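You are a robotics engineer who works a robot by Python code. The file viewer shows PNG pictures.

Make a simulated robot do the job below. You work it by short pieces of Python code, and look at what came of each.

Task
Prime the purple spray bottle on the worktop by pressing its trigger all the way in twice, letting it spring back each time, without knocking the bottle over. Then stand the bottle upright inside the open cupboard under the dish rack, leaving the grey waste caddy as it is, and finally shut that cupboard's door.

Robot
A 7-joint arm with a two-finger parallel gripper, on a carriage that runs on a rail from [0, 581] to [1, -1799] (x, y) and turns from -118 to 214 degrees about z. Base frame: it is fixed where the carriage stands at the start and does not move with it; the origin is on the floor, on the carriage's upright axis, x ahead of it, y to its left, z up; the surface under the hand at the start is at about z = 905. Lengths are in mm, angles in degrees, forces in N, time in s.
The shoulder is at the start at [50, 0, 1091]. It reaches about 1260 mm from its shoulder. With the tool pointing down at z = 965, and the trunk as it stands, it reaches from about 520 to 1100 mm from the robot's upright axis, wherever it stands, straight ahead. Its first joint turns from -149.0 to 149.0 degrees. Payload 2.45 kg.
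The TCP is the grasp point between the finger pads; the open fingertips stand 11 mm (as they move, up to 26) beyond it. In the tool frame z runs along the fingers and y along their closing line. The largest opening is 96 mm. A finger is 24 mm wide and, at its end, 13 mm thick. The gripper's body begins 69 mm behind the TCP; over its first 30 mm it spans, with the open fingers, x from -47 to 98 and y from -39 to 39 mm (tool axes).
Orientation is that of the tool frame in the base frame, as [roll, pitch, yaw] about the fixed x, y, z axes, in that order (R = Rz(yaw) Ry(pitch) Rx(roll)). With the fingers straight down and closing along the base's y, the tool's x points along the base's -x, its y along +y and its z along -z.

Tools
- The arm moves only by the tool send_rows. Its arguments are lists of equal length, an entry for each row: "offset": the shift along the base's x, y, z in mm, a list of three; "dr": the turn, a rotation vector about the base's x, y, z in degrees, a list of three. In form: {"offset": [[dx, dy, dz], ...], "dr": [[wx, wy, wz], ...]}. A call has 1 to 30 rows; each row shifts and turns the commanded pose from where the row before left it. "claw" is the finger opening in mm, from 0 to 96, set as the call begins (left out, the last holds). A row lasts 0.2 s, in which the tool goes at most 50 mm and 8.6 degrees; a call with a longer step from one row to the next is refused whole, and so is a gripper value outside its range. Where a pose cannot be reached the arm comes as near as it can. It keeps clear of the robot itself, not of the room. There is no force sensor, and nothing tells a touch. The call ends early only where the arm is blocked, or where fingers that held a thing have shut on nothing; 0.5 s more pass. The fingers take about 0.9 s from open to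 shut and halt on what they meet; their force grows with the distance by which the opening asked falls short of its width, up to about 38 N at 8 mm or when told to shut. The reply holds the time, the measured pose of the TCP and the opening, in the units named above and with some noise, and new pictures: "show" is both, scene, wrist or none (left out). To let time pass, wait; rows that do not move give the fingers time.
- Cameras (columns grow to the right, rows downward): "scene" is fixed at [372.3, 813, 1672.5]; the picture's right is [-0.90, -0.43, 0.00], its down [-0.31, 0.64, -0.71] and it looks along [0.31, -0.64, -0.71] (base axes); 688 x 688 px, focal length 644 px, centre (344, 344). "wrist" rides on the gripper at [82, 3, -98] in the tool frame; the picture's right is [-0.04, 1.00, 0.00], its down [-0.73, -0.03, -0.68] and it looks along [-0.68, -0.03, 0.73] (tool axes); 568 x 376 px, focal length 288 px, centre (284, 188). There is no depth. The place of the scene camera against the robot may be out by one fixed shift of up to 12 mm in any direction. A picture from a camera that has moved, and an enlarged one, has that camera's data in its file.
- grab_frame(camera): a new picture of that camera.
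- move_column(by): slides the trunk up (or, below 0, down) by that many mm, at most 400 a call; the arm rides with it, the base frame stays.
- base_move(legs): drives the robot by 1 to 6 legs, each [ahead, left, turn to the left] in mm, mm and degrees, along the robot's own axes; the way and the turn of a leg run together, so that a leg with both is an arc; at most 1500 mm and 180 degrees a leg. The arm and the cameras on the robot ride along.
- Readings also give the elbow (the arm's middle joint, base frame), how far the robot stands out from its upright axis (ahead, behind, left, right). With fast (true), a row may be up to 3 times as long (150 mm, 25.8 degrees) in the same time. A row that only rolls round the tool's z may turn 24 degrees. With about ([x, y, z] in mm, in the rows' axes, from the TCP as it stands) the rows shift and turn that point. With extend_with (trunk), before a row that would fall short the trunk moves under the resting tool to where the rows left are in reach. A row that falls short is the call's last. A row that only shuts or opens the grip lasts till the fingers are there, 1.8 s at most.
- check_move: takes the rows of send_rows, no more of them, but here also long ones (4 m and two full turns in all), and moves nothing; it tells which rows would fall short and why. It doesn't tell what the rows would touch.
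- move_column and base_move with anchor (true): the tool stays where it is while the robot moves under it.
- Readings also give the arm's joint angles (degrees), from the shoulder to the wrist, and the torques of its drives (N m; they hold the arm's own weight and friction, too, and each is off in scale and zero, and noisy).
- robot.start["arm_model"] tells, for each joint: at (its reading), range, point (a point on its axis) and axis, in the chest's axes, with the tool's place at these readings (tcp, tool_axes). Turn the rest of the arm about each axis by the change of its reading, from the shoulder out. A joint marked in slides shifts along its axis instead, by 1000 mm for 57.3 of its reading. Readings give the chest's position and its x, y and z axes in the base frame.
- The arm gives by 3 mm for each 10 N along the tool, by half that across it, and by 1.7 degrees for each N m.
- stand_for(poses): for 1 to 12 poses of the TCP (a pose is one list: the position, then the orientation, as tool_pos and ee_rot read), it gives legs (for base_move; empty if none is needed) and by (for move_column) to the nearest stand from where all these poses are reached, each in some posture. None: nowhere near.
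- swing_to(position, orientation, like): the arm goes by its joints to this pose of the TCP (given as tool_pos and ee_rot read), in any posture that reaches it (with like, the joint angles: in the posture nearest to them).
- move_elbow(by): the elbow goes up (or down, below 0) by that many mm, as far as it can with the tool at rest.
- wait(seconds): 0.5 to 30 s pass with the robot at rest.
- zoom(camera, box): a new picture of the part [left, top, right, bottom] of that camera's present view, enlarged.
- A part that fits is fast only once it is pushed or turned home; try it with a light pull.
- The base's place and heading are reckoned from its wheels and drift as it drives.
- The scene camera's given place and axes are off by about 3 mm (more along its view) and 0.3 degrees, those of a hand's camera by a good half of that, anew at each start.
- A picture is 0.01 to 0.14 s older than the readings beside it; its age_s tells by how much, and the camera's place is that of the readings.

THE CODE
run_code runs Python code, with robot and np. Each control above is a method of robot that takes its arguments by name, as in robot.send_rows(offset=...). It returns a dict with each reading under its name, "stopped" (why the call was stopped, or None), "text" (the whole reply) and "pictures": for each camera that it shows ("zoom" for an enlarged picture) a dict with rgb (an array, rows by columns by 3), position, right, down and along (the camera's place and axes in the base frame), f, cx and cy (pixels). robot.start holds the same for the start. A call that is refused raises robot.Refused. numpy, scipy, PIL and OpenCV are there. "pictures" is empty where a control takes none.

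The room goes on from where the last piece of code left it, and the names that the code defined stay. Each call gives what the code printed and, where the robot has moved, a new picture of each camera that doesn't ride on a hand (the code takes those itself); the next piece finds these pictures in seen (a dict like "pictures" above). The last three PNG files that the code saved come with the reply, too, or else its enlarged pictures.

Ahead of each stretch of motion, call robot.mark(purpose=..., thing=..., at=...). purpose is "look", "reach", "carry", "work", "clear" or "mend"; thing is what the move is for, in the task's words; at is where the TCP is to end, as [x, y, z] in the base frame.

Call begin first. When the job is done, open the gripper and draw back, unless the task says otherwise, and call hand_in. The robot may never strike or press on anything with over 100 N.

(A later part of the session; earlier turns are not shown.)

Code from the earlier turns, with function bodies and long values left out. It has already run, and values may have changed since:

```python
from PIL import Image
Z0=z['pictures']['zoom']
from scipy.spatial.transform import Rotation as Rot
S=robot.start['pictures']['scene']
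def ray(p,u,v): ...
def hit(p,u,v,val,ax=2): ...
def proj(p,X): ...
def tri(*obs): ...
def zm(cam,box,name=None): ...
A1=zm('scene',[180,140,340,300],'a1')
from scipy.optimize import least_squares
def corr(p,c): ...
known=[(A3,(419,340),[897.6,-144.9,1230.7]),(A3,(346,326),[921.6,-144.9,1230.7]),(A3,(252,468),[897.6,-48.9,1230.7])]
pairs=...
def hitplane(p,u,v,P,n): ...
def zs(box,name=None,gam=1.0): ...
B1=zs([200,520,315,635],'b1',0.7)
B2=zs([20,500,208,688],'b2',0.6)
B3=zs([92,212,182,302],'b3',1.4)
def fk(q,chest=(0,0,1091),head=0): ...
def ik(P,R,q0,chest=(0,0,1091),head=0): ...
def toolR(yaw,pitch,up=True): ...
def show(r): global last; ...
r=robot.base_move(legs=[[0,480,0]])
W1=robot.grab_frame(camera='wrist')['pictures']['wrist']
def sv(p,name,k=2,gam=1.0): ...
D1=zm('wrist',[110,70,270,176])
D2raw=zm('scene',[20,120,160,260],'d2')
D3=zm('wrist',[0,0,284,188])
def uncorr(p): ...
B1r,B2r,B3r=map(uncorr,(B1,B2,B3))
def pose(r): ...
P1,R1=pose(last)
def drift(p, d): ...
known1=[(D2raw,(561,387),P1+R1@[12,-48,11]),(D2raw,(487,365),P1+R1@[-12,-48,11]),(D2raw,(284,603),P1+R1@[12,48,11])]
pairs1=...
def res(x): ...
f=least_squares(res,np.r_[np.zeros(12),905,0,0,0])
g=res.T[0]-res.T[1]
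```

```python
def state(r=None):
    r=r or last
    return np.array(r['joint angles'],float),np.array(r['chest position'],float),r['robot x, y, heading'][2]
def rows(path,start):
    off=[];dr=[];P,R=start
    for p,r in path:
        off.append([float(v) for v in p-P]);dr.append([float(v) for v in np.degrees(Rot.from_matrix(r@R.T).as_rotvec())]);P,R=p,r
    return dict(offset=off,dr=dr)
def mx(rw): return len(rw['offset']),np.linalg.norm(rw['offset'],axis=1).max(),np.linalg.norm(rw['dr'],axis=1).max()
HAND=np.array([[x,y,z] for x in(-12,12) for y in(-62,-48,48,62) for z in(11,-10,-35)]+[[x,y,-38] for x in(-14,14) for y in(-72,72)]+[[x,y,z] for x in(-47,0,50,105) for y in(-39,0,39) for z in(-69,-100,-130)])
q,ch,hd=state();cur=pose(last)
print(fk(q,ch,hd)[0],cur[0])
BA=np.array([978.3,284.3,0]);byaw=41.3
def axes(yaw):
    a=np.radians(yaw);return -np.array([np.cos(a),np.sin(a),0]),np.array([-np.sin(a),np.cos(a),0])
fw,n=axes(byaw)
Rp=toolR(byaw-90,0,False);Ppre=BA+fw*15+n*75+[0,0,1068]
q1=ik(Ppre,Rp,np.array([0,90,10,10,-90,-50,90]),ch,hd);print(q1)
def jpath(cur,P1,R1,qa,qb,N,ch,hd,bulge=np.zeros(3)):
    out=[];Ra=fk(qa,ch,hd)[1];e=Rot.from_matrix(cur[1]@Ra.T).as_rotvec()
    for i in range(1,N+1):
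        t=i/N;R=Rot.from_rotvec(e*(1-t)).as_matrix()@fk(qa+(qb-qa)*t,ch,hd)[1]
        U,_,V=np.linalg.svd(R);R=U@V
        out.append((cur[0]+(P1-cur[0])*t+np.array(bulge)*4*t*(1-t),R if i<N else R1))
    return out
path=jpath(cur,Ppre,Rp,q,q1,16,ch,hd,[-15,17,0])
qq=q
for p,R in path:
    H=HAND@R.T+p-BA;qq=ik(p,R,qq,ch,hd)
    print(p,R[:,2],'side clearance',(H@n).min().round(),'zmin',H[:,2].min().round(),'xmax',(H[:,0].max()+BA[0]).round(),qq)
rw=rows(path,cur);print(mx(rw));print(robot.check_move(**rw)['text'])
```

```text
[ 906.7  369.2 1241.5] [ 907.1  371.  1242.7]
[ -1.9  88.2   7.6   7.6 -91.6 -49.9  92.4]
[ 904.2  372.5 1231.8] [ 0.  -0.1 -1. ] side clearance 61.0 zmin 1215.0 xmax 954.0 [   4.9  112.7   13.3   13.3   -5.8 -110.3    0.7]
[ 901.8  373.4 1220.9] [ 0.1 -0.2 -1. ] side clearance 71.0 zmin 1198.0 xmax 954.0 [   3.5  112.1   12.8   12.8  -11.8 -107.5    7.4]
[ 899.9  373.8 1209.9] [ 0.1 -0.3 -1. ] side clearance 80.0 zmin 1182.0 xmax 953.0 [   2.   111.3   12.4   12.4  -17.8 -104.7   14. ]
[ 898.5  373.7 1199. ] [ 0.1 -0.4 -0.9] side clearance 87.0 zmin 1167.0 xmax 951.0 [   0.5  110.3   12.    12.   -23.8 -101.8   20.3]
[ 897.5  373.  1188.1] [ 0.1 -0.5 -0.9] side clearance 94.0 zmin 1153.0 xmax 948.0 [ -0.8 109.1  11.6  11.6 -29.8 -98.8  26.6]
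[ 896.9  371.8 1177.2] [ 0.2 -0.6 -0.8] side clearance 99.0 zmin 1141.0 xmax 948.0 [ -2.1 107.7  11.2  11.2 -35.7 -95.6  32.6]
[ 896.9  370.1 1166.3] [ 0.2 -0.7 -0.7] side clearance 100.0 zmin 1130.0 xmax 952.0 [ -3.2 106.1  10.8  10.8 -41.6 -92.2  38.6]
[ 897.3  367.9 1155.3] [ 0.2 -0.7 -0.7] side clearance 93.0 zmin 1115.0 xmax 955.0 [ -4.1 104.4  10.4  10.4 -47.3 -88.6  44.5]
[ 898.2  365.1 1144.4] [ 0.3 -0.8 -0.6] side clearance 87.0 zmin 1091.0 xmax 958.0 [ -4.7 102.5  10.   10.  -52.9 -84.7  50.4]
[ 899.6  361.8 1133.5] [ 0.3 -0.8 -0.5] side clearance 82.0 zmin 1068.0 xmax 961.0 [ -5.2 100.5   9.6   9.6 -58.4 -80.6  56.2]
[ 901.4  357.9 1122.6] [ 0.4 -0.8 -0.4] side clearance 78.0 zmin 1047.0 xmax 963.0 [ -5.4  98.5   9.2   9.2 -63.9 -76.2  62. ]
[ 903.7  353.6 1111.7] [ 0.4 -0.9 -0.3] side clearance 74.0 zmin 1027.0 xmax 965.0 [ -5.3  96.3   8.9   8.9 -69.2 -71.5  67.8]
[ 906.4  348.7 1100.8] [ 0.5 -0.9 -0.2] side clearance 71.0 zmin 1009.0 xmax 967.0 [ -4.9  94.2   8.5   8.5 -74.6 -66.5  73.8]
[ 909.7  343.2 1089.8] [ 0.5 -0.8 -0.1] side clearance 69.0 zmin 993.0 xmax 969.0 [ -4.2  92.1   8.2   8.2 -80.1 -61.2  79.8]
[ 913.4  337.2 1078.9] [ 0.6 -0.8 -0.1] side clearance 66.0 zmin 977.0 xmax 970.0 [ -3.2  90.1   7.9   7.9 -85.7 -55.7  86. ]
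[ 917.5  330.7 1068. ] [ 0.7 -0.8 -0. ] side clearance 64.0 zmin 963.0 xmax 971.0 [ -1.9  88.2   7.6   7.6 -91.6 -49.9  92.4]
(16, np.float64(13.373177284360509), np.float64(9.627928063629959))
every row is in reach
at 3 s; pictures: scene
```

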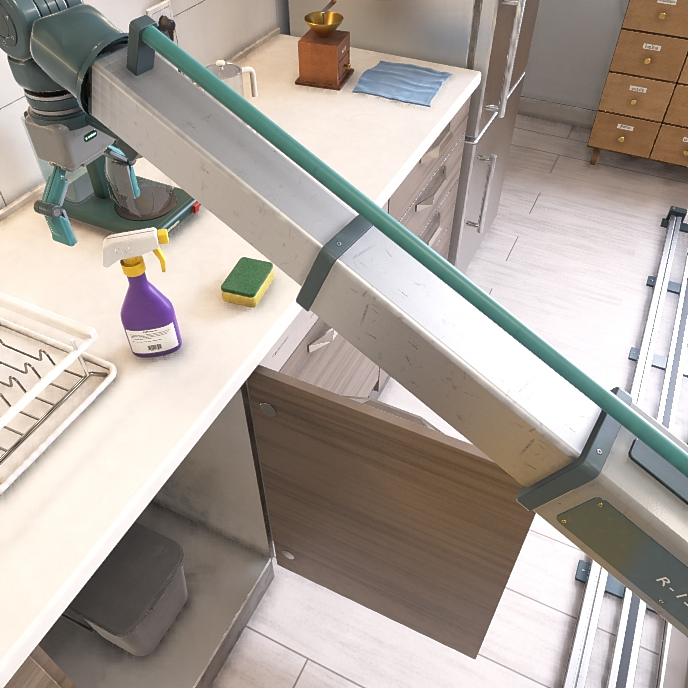

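```python
path=jpath(cur,Ppre,Rp,q,q1,19,ch,hd,[-8,9,0]);rw=rows(path,cur);print(mx(rw))
robot.mark(purpose='reach',thing='purple spray bottle trigger',at=[967,274,1068])
r=robot.send_rows(**rw,show='wrist');show(r);CMD=path[-1]
W2=r['pictures']['wrist'];sv(W2,'w2')
E1=zm('scene',[60,180,240,360],'e1')
```

```text
(19, np.float64(10.220541001236107), np.float64(8.12820119361649))
stopped None
time 7.6
tool_pos [918.2, 329.8, 1068.2]
ee_rot [-129.1, 89.8, -177.9]
gripper_width 96.1
joint angles [-2.0, 88.1, 7.6, 7.6, -91.5, -49.9, 92.4]
joint torques [2.29, 24.38, -3.37, -0.61, -1.08, 0.11, -0.03]
robot x, y, heading [-4.1, 481.1, -0.8]
chest position [0.0, 479.9, 1091.5]
at 8 s; pictures: scene, w2.png, e1.png
```

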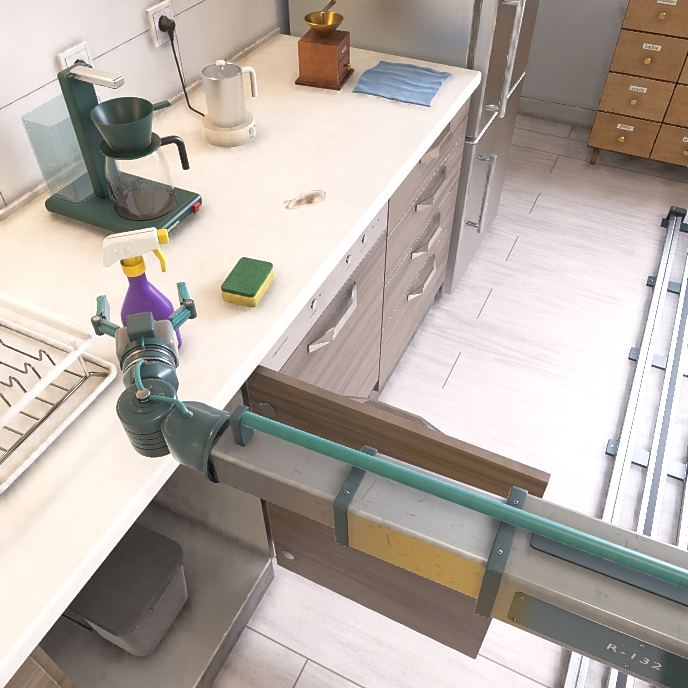

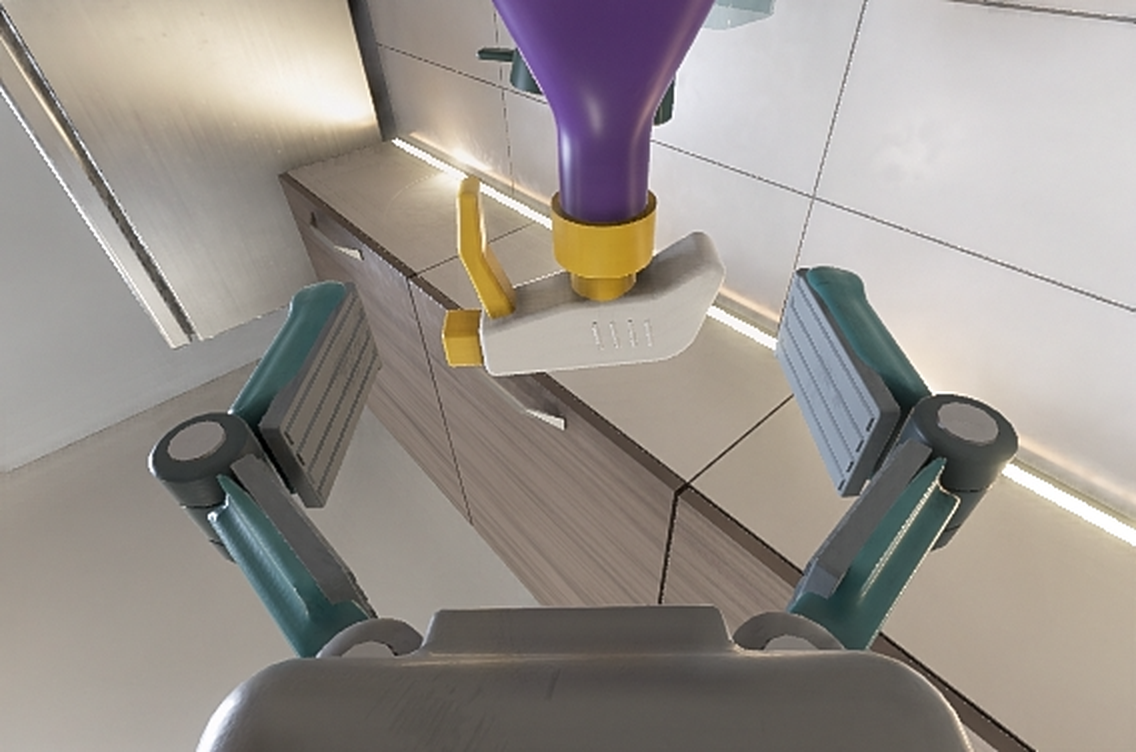

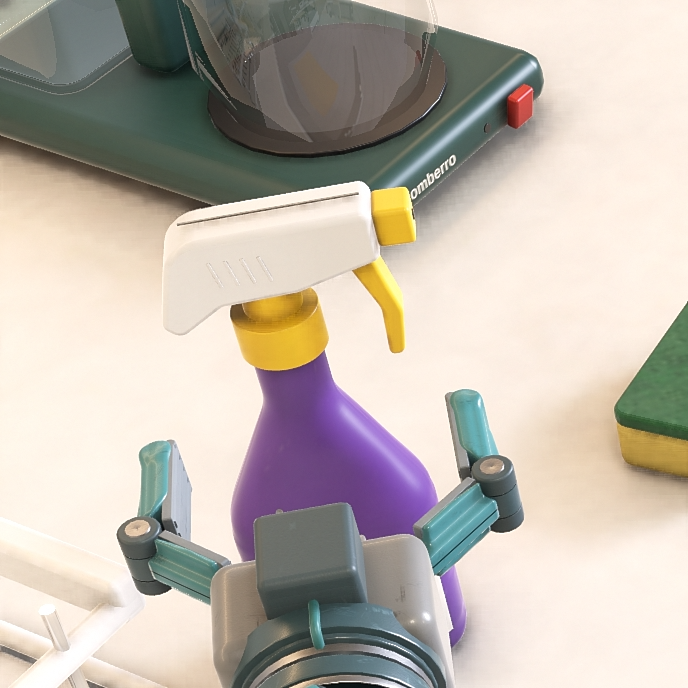

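```python
F1=zm('wrist',[205,80,380,196]);sv(F1,'f1',2,0.9)
```

```text
at 8 s; pictures: f1.png
```

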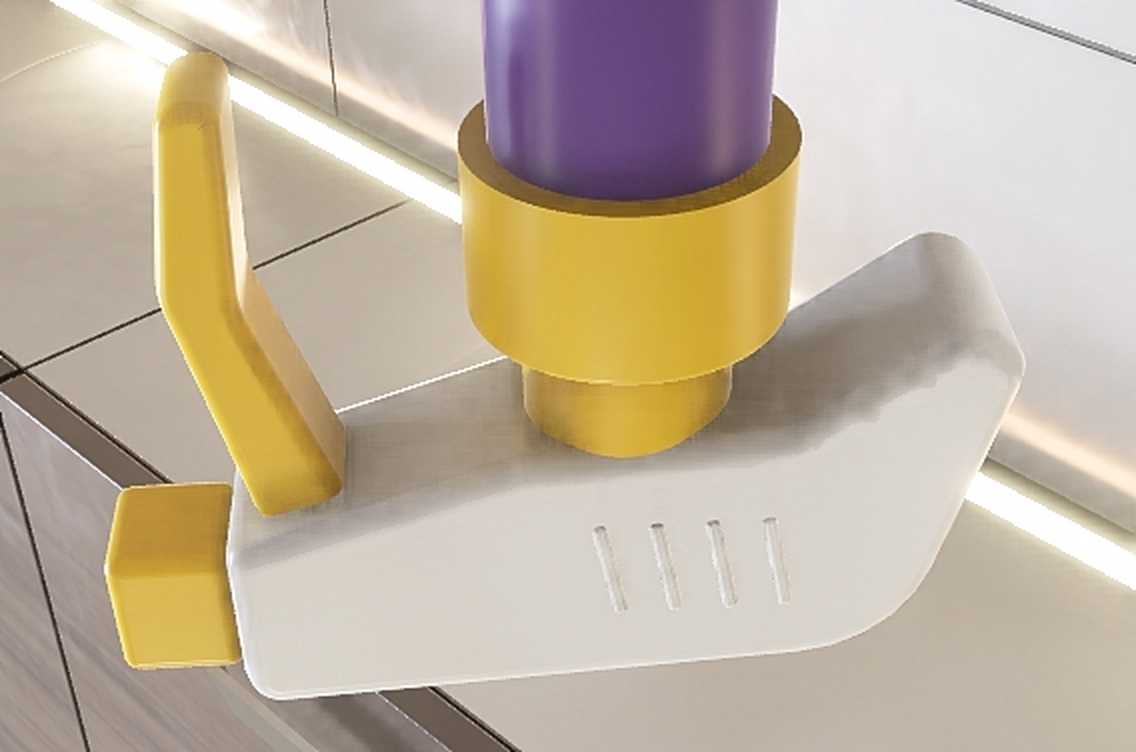

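```python
def h(p,u,v): return (p,u/2,v/2)
T={}
for nm,a,b in [('rib4 top',(772,556),(783,601)),('rib1 top',(661,469),(620,609)),('rib4 bot',(773,493),(769,518)),('rib1 bot',(663,406),(599,527)),('trig tip near',(486,84),(190,118)),('trig knee near back',(455,165),(238,297)),('nozzle near bot front',(257,163),(110,572)),('tail near',(905,525),(1003,362))]:
    X,e=tri(h(D1,*a),h(F1,*b));T[nm]=X;print(nm,X,e,'f,n',round((X-BA)@fw,1),round((X-BA)@n,1))
# collar fit
def circ(c,r,z): 
    t=np.linspace(0,2*np.pi,1440);return np.c_[c[0]+r*np.cos(t),c[1]+r*np.sin(t),z+0*t]
obs=[(F1,0,[(458,147),(480,186),(540,208),(630,217),(720,203),(780,173),(802,135),(782,98),(480,103)]),(F1,1,[(470,318),(520,364),(625,384),(730,362),(786,315)]),
     (D1,0,[(625,239),(670,234),(720,245),(770,280),(795,320)]),(D1,1,[(600,307),(650,298),(710,315),(760,358),(781,410),(776,445)])]
def rc(x):
    r=[]
    for p,k,pts in obs:
        U=2*proj(p,circ(x[:2],x[2],x[3+k]))
        for q_ in pts: r.append(np.linalg.norm(U-q_,axis=1).min())
    return r
f=least_squares(rc,[978,284,16.5,1066,1083],diff_step=1e-4);print(f.x,np.round(f.fun,1))
BA=np.r_[f.x[:2],0]
for nm,q_,off in [('tip front',(158,125),5),('tip back',(222,122),5),('knee front',(162,310),5.5),('root front',(262,514),6),('root back',(340,495),6),('tail',(1005,360),12),('tail back',(1024,372),11),('tail root',(830,445),12),('head top f',(275,698),10),('head top b',(820,648),10),('head bot f',(240,560),12),('head bot m',(560,465),12)]:
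    X=hitplane(*h(F1,*q_),BA+n*off,n);print(nm,round((X-BA)@fw,1),round(X[2],1))
```

```text
rib4 top [ 977.8  304.9 1116.8] [0.1, 0.1] f,n -13.3 15.8
rib1 top [ 963.9  293.6 1116.7] [0.0, 0.0] f,n 4.7 16.5
rib4 bot [ 975.8  303.6 1105. ] [0.1, 0.1] f,n -10.9 16.2
rib1 bot [ 961.9  292.2 1105.1] [0.3, 0.3] f,n 7.2 16.8
trig tip near [ 936.7  264.4 1060.1] [0.7, 0.7] f,n 44.4 12.5
trig knee near back [ 939.1  264.5 1079.7] [0.3, 0.3] f,n 42.5 11.0
nozzle near bot front [ 923.6  254.9 1111.4] [0.1, 0.1] f,n 60.5 14.0
tail near [ 993.6  316.9 1087.7] [0.4, 0.4] f,n -33.0 14.4
[ 972.9  285.2   16.5 1067.2 1084.9] [1.6 4.2 0.6 0.1 0.5 0.1 1.6 1.8 2.  0.9 0.3 0.5 2.1 0.1 4.8 1.9 1.4 0.6 0.2 3.3 1.5 1.2 1.3 0.9 1.5]
tip front 44.0 1062.3
tip back 38.0 1062.2
knee front 46.8 1081.6
root front 40.0 1107.0
root back 31.2 1104.7
tail -36.6 1086.4
tail back -38.9 1088.6
tail root -20.2 1095.9
head top f 41.1 1130.5
head top b -21.5 1125.2
head bot f 41.9 1108.5
head bot m 7.3 1097.4
at 8 s; pictures: none, as the robot has not moved
```

```python
byaw=40.3;fw,n=axes(byaw);Rp=toolR(byaw-90,0,False)
from scipy.spatial.transform import Slerp
def line(a,b,N):
    sl=Slerp([0,1],Rot.from_matrix([a[1],b[1]]))
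    return [(a[0]+(b[0]-a[0])*i/N,sl(i/N).as_matrix()) for i in range(1,N+1)]
def go(path,**kw):
    global CMD
    rw=rows(path,CMD);print(mx(rw));r=robot.send_rows(**rw,**kw);show(r);CMD=path[-1];print('cmd',CMD[0]);return r
Pin=BA+fw*14.7+n*3+[0,0,1064]
robot.mark(purpose='reach',thing='purple spray bottle trigger',at=[float(v) for v in Pin])
r=go(line(CMD,(Pin,Rp),5),claw=72,show='wrist')
G1=zm('wrist',[150,60,430,245]);sv(G1,'g1',2,0.9)
G2=zm('scene',[80,210,200,330],'g2')
```

```text
(5, np.float64(13.536931190498219), np.float64(0.20000000000001036))
stopped None
time 9.1
tool_pos [959.1, 275.2, 1064.0]
ee_rot [-110.9, 90.0, -160.9]
gripper_width 72.0
joint angles [2.0, 88.0, 8.9, 8.9, -91.9, -47.1, 92.7]
joint torques [2.77, 26.16, -3.03, 0.22, -1.03, 0.13, -0.03]
robot x, y, heading [-4.1, 481.1, -0.8]
chest position [0.1, 479.9, 1091.5]
cmd [ 959.7  278.  1064. ]
at 9 s; pictures: scene, g1.png, g2.png
```

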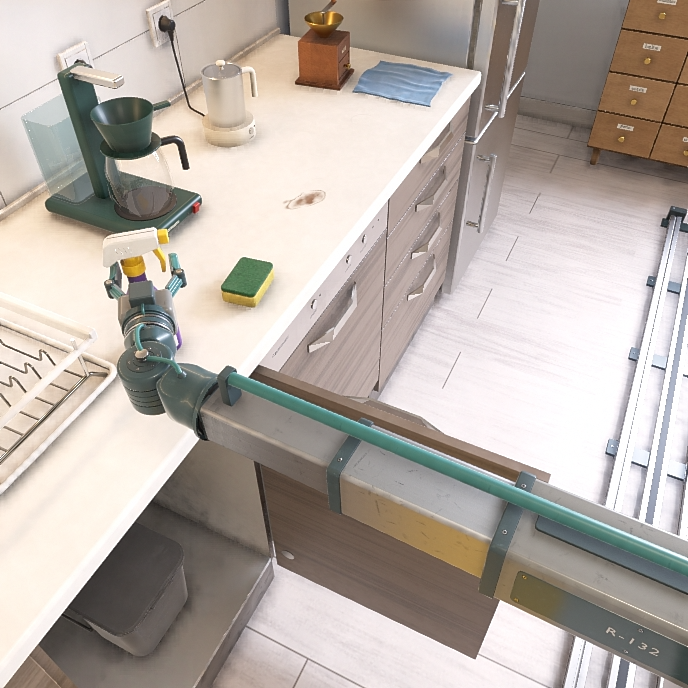

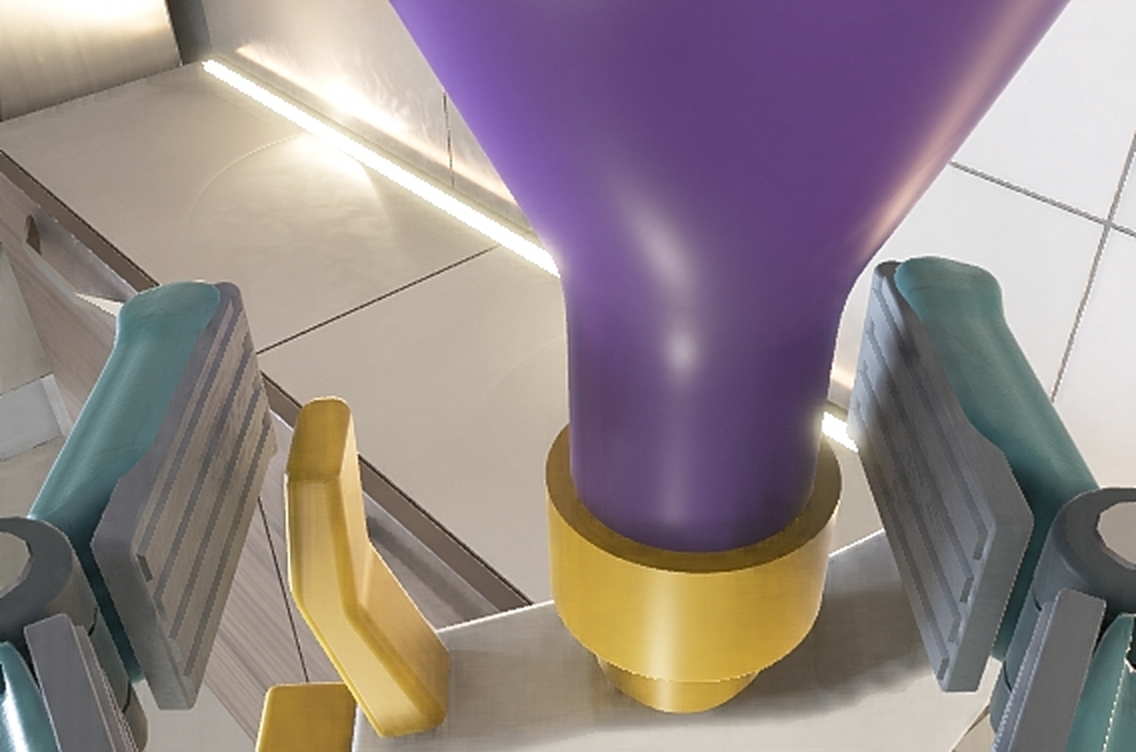

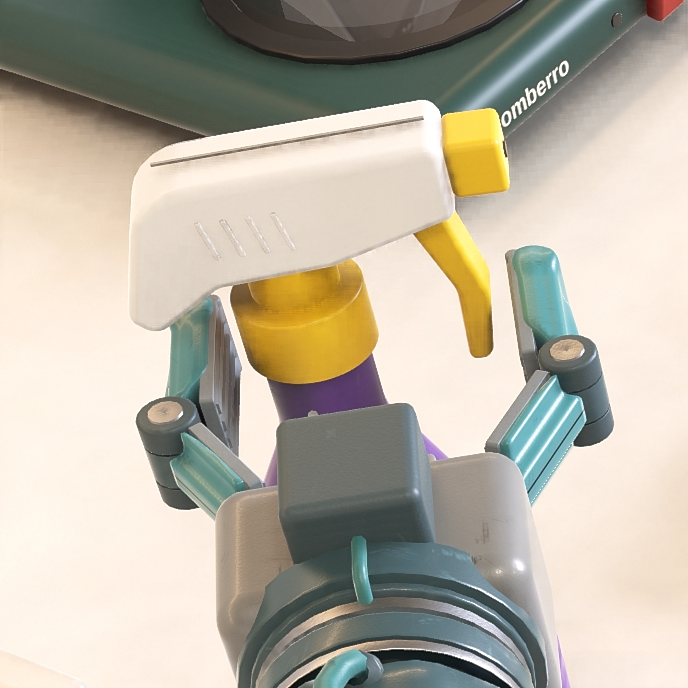

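```python
Pc,Rc=pose(last)
obs=[(G1,0,[(546,475),(560,520),(610,557),(690,573),(780,556),(830,515),(843,480),(822,428),(567,425)]),(G1,1,[(555,605),(600,660),(690,682),(770,660),(820,605)])]
def rc2(x): return rc([x[0],x[1],16.5,x[2],x[2]+17.7])
f=least_squares(rc2,[973,285,1067],diff_step=1e-4);print(f.x,np.round(f.fun,1));print('collar tool',Rc.T@(f.x-Pc))
for nm,q_ in [('Lpad tip',(240,285)),('Rpad tip',(876,264))]:
    print(nm,Rc.T@(hit(*h(G1,*q_),Pc[2]-12)-Pc))
for nm,a,b in [('tip front near',(288,476),(158,125)),('knee',(296,596),(162,310)),('tip back near',(340,476),(210,122))]:
    X,e=tri(h(G1,*a),h(F1,*b));print(nm,Rc.T@(X-Pc),e)
```

```text
[ 972.3  285.4 1066.1] [1.4 3.2 3.5 1.1 0.5 1.2 1.9 4.  2.  1.1 1.5 1.2 4.5 0.2]
collar tool [-2.1 16.7  0.7]
Lpad tip [ 12.  -35.   19.8]
Rpad tip [12.  39.2 19.6]
tip front near [  2.2 -27.2  -3.7] [0.3, 0.3]
knee [-18.4 -30.4  -1.8] [0.2, 0.2]
tip back near [  2.3 -21.9  -4. ] [0.1, 0.1]
at 9 s; pictures: none, as the robot has not moved
```

```python
Ppress=Pin-fw*6+n*1.5
robot.mark(purpose='work',thing='purple spray bottle trigger',at=[float(v) for v in Ppress])
r=go(line(CMD,(Ppress,Rp),2)+[(Ppress,Rp)],claw=34)
G3=zm('wrist',[150,60,430,245]);sv(G3,'g3',2,0.9)
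G4=zm('scene',[70,210,230,370],'g4')
```

```text
(3, np.float64(3.092329219213278), np.float64(2.211830464472454e-14))
stopped None
time 9.8
tool_pos [963.4, 281.3, 1061.9]
ee_rot [106.2, 89.8, 56.3]
gripper_width 50.5
joint angles [1.6, 87.9, 9.0, 9.0, -91.8, -47.5, 93.0]
joint torques [1.59, 27.23, -3.22, -0.1, -1.27, -0.03, -0.2]
robot x, y, heading [-4.1, 481.2, -0.7]
chest position [0.2, 480.1, 1091.4]
cmd [ 963.3  283.  1064. ]
at 10 s; pictures: scene, g3.png, g4.png
```

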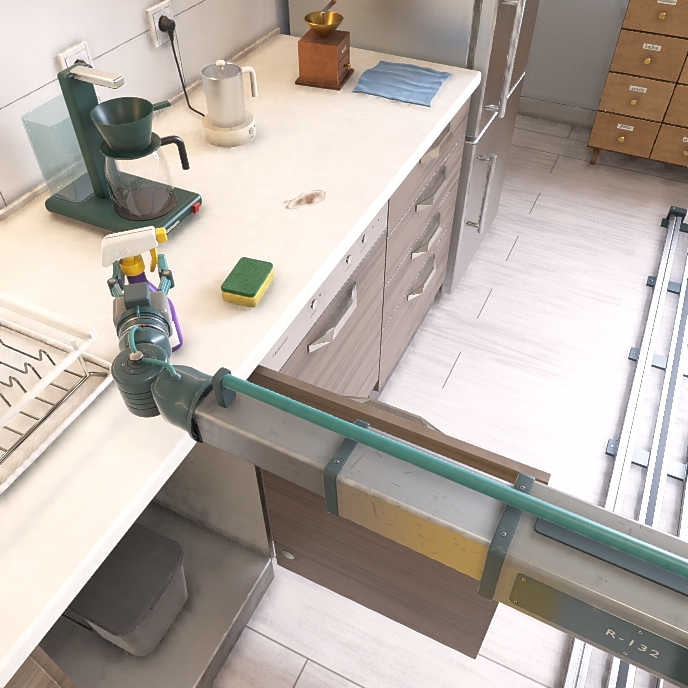

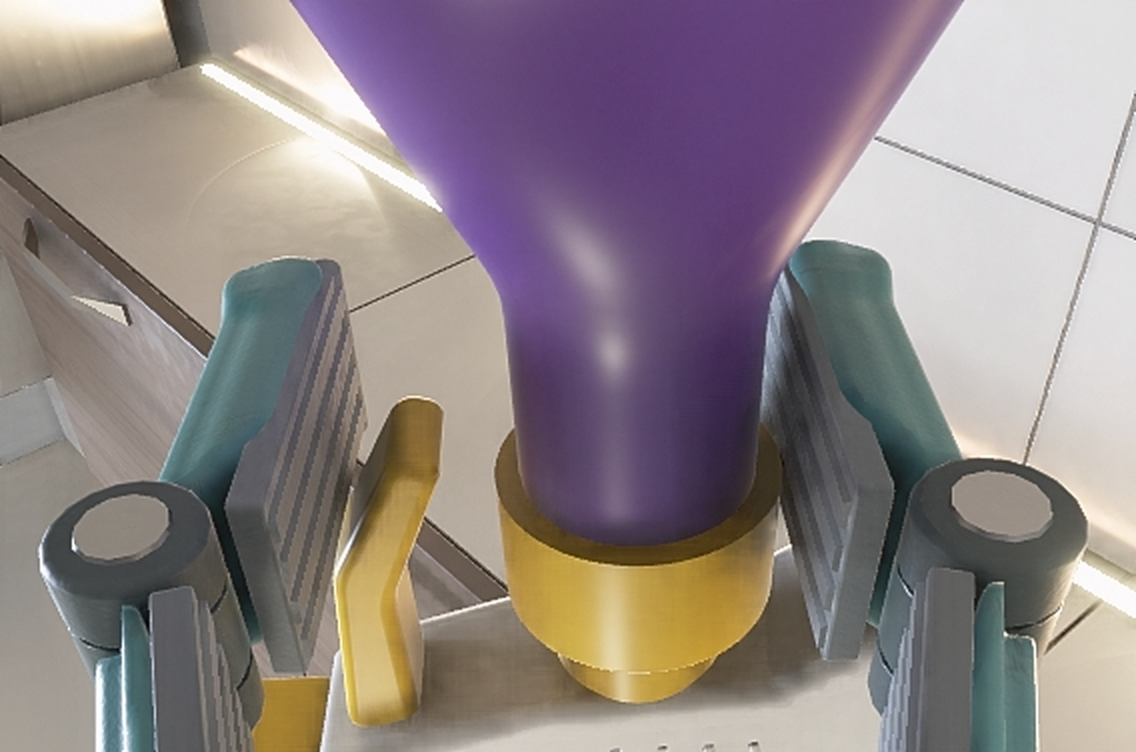

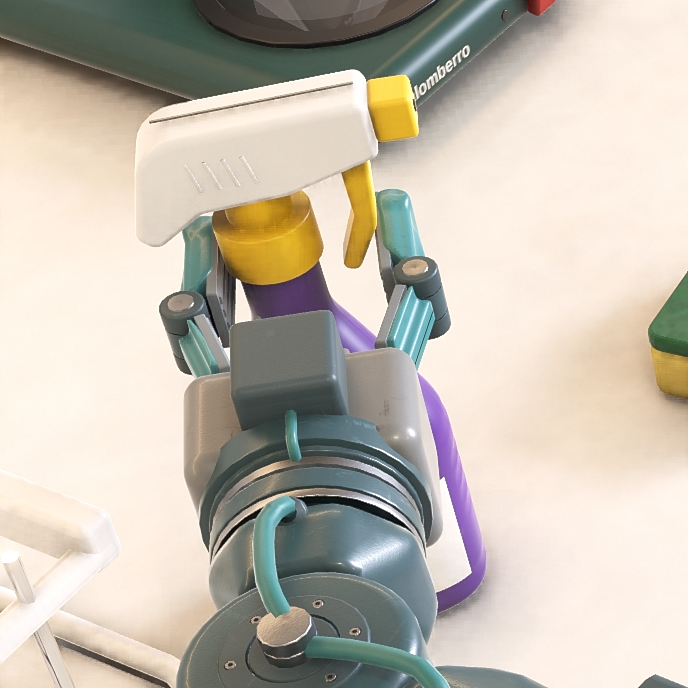

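```python
Pc,Rc=pose(last)
def tp(p,u,v,zoff,Pc,Rc): return Rc.T@(hitplane(*h(p,u,v),Pc+Rc[:,2]*zoff,Rc[:,2])-Pc)
a=tp(G3,384,476,-1.5,Pc,Rc);b=tp(G3,338,575,-1,Pc,Rc);print(a,b,np.degrees(np.arctan2(a[1]-b[1],a[0]-b[0])),'rest',np.degrees(np.arctan2(3.2,20.6)))
r=go([CMD],claw=47)
G5=zm('wrist',[150,60,430,245]);sv(G5,'g5',2,0.9)
```

```text
[ -3.1 -17.2  -1.5] [-18.9 -24.9  -1. ] 26.028950386411527 rest 8.829744667909065
(1, np.float64(0.0), np.float64(0.0))
stopped None
time 10.9
tool_pos [963.6, 281.4, 1061.9]
ee_rot [130.8, 89.6, 80.9]
gripper_width 50.5
joint angles [1.6, 88.0, 9.0, 9.0, -91.5, -47.4, 92.8]
joint torques [3.87, 27.63, -4.56, -1.44, -1.4, -0.25, -0.36]
robot x, y, heading [-4.1, 481.1, -0.8]
chest position [0.1, 480.0, 1091.4]
cmd [ 963.3  283.  1064. ]
at 11 s; pictures: scene, g5.png
```

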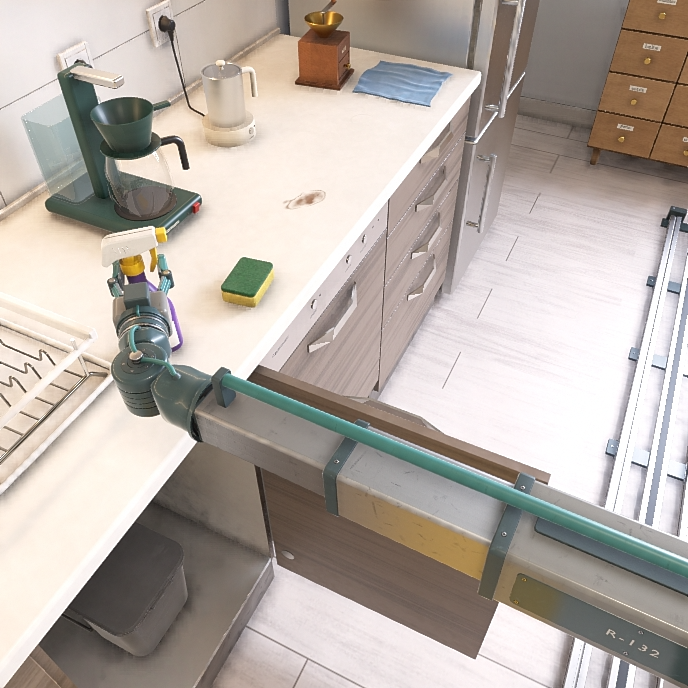

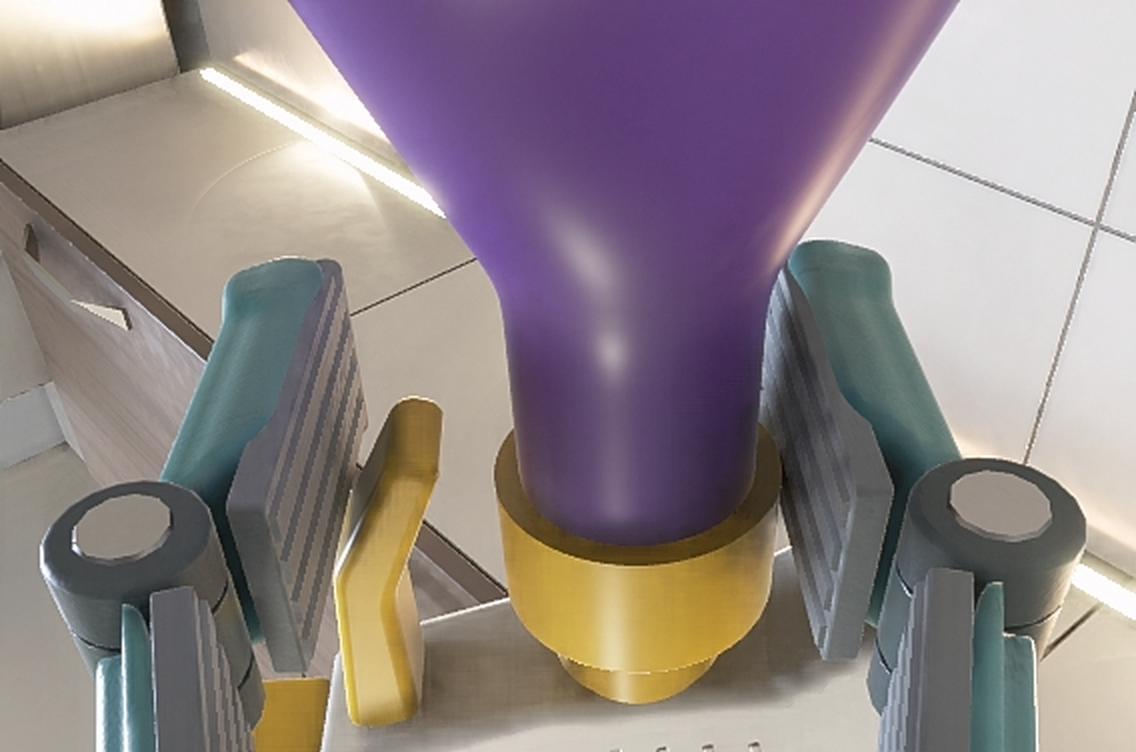

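```python
r=go(line(CMD,(Pin,Rp),2)+[(Pin,Rp)],claw=71)
G6=zm('wrist',[150,60,430,245]);sv(G6,'g6',2,0.9)
G7=zm('scene',[70,210,230,370],'g7')
```

```text
(3, np.float64(3.092329219213278), np.float64(3.685580652728347e-16))
stopped None
time 11.7
tool_pos [959.7, 274.4, 1063.0]
ee_rot [33.0, 89.8, -16.8]
gripper_width 70.6
joint angles [2.0, 87.9, 8.9, 8.9, -92.2, -47.1, 93.2]
joint torques [1.69, 26.92, -3.05, -0.19, -1.09, 0.02, -0.14]
robot x, y, heading [-4.1, 481.1, -0.8]
chest position [-0.1, 479.9, 1091.5]
cmd [ 959.7  278.  1064. ]
at 12 s; pictures: scene, g6.png, g7.png
```

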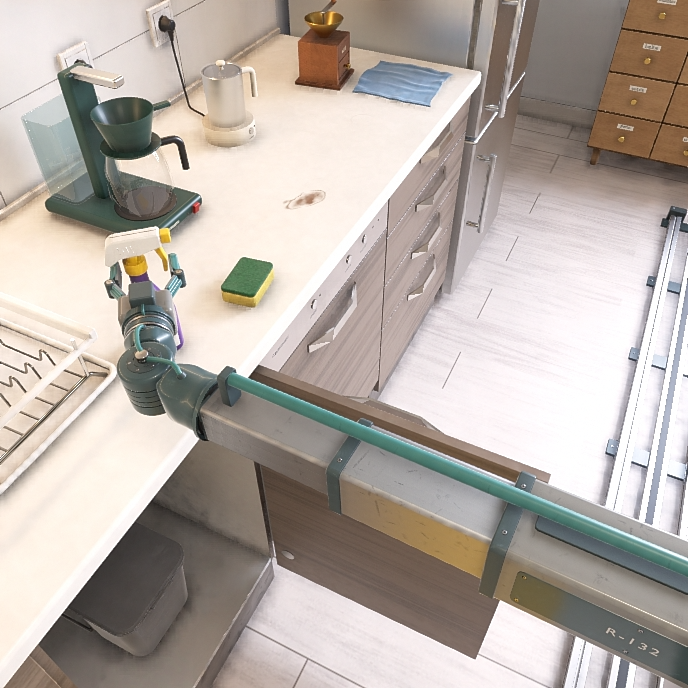

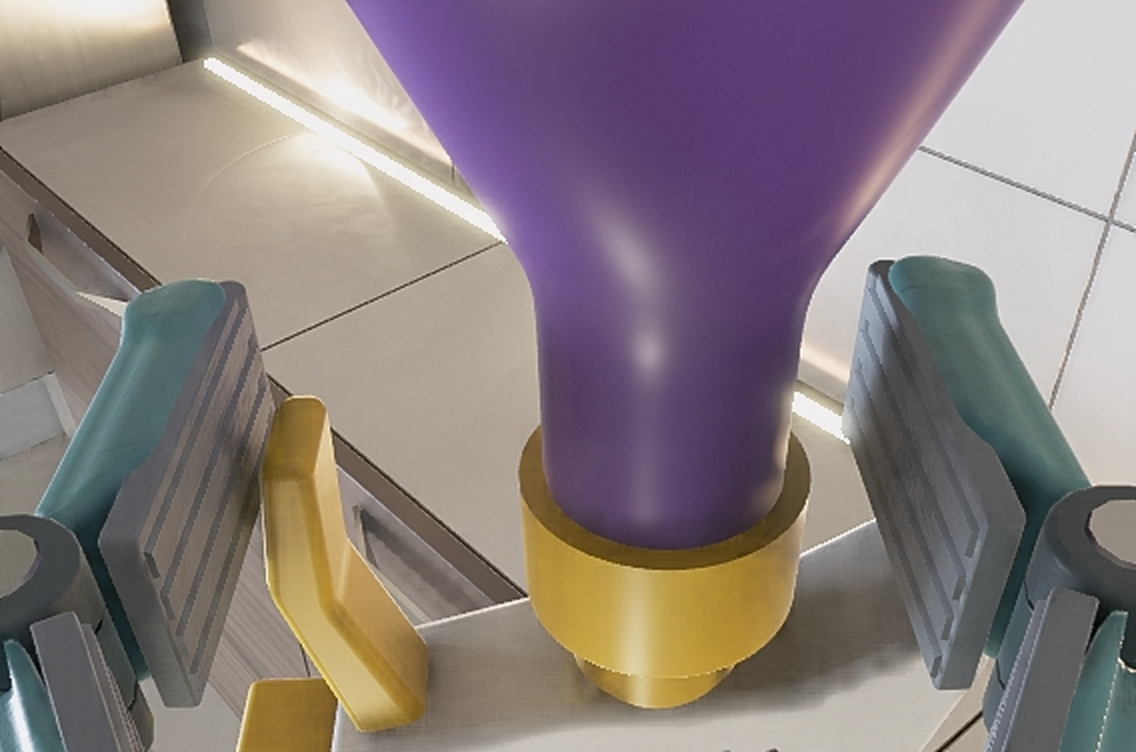

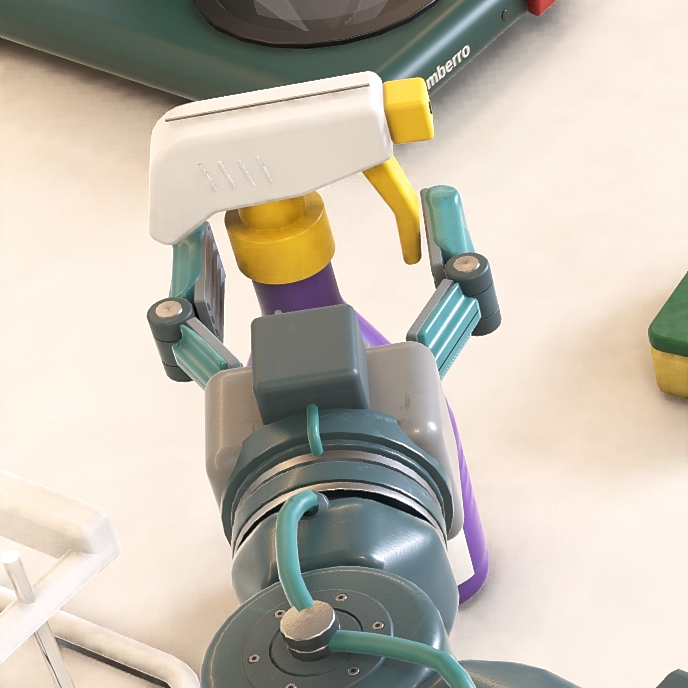

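```python
Ppress=Pin-fw*1.0+n*1.5
robot.mark(purpose='work',thing='purple spray bottle trigger',at=[float(v) for v in Ppress])
r=go(line(CMD,(Ppress,Rp),2)+[(Ppress,Rp)]*2,claw=25)
G8=zm('wrist',[150,60,430,245]);sv(G8,'g8',2,0.9)
G9=zm('scene',[70,210,230,370],'g9')
```

```text
(4, np.float64(0.901387818866037), np.float64(3.685580652728347e-16))
stopped None
time 13.8
tool_pos [958.1, 277.8, 1061.9]
ee_rot [75.5, 89.9, 25.7]
gripper_width 50.3
joint angles [1.9, 87.9, 8.9, 8.9, -92.0, -47.1, 93.1]
joint torques [1.3, 29.25, -4.04, -0.51, -1.66, -0.24, -0.21]
robot x, y, heading [-4.1, 481.1, -0.8]
chest position [0.4, 479.9, 1091.4]
cmd [ 959.5  279.8 1064. ]
at 14 s; pictures: scene, g8.png, g9.png
```

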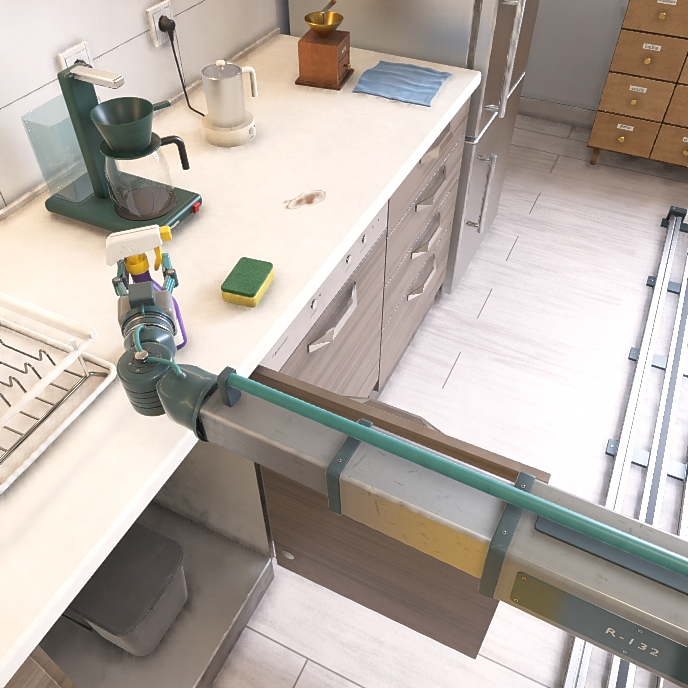

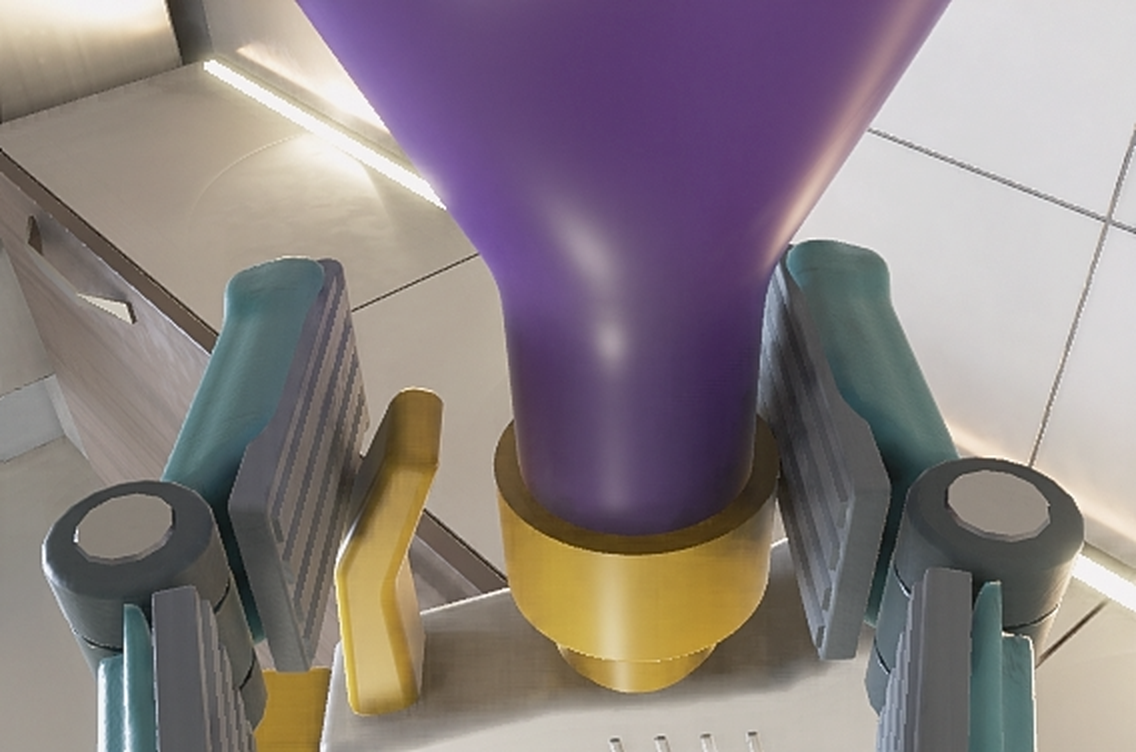

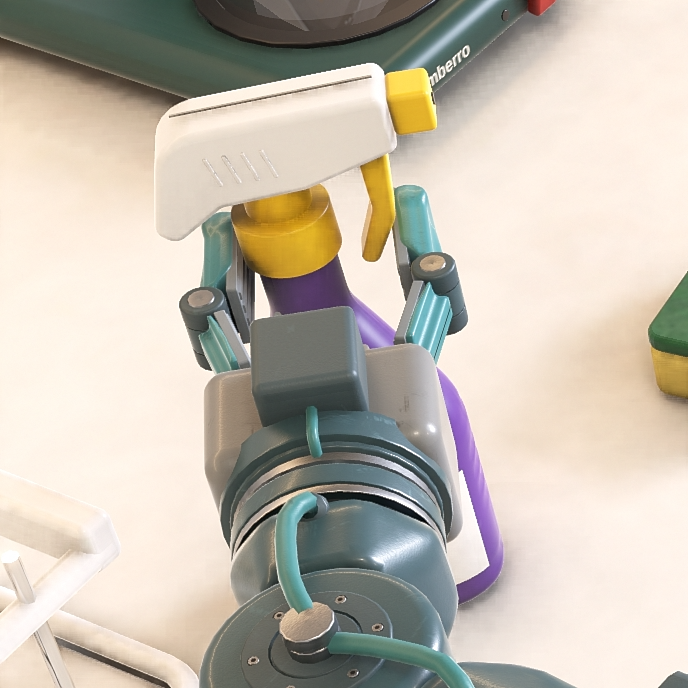

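```python
Prel=Ppress+fw*6
robot.mark(purpose='clear',thing='purple spray bottle trigger',at=[float(v) for v in Prel])
r=go(line(CMD,(Prel,Rp),2)+[(Prel,Rp)],claw=76)
G10=zm('wrist',[150,60,430,245]);sv(G10,'g10',2,0.9)
G11=zm('scene',[70,210,230,370],'g11')
```

```text
(3, np.float64(3.000000000000037), np.float64(3.685580652728347e-16))
stopped None
time 15.4
tool_pos [953.9, 274.8, 1063.0]
ee_rot [62.7, 89.9, 12.9]
gripper_width 76.2
joint angles [2.1, 87.9, 8.7, 8.7, -92.0, -47.0, 93.0]
joint torques [2.36, 25.68, -2.52, 0.05, -1.21, -0.01, -0.05]
robot x, y, heading [-4.1, 481.1, -0.8]
chest position [0.0, 479.9, 1091.5]
cmd [ 954.9  275.9 1064. ]
at 15 s; pictures: scene, g10.png, g11.png
```

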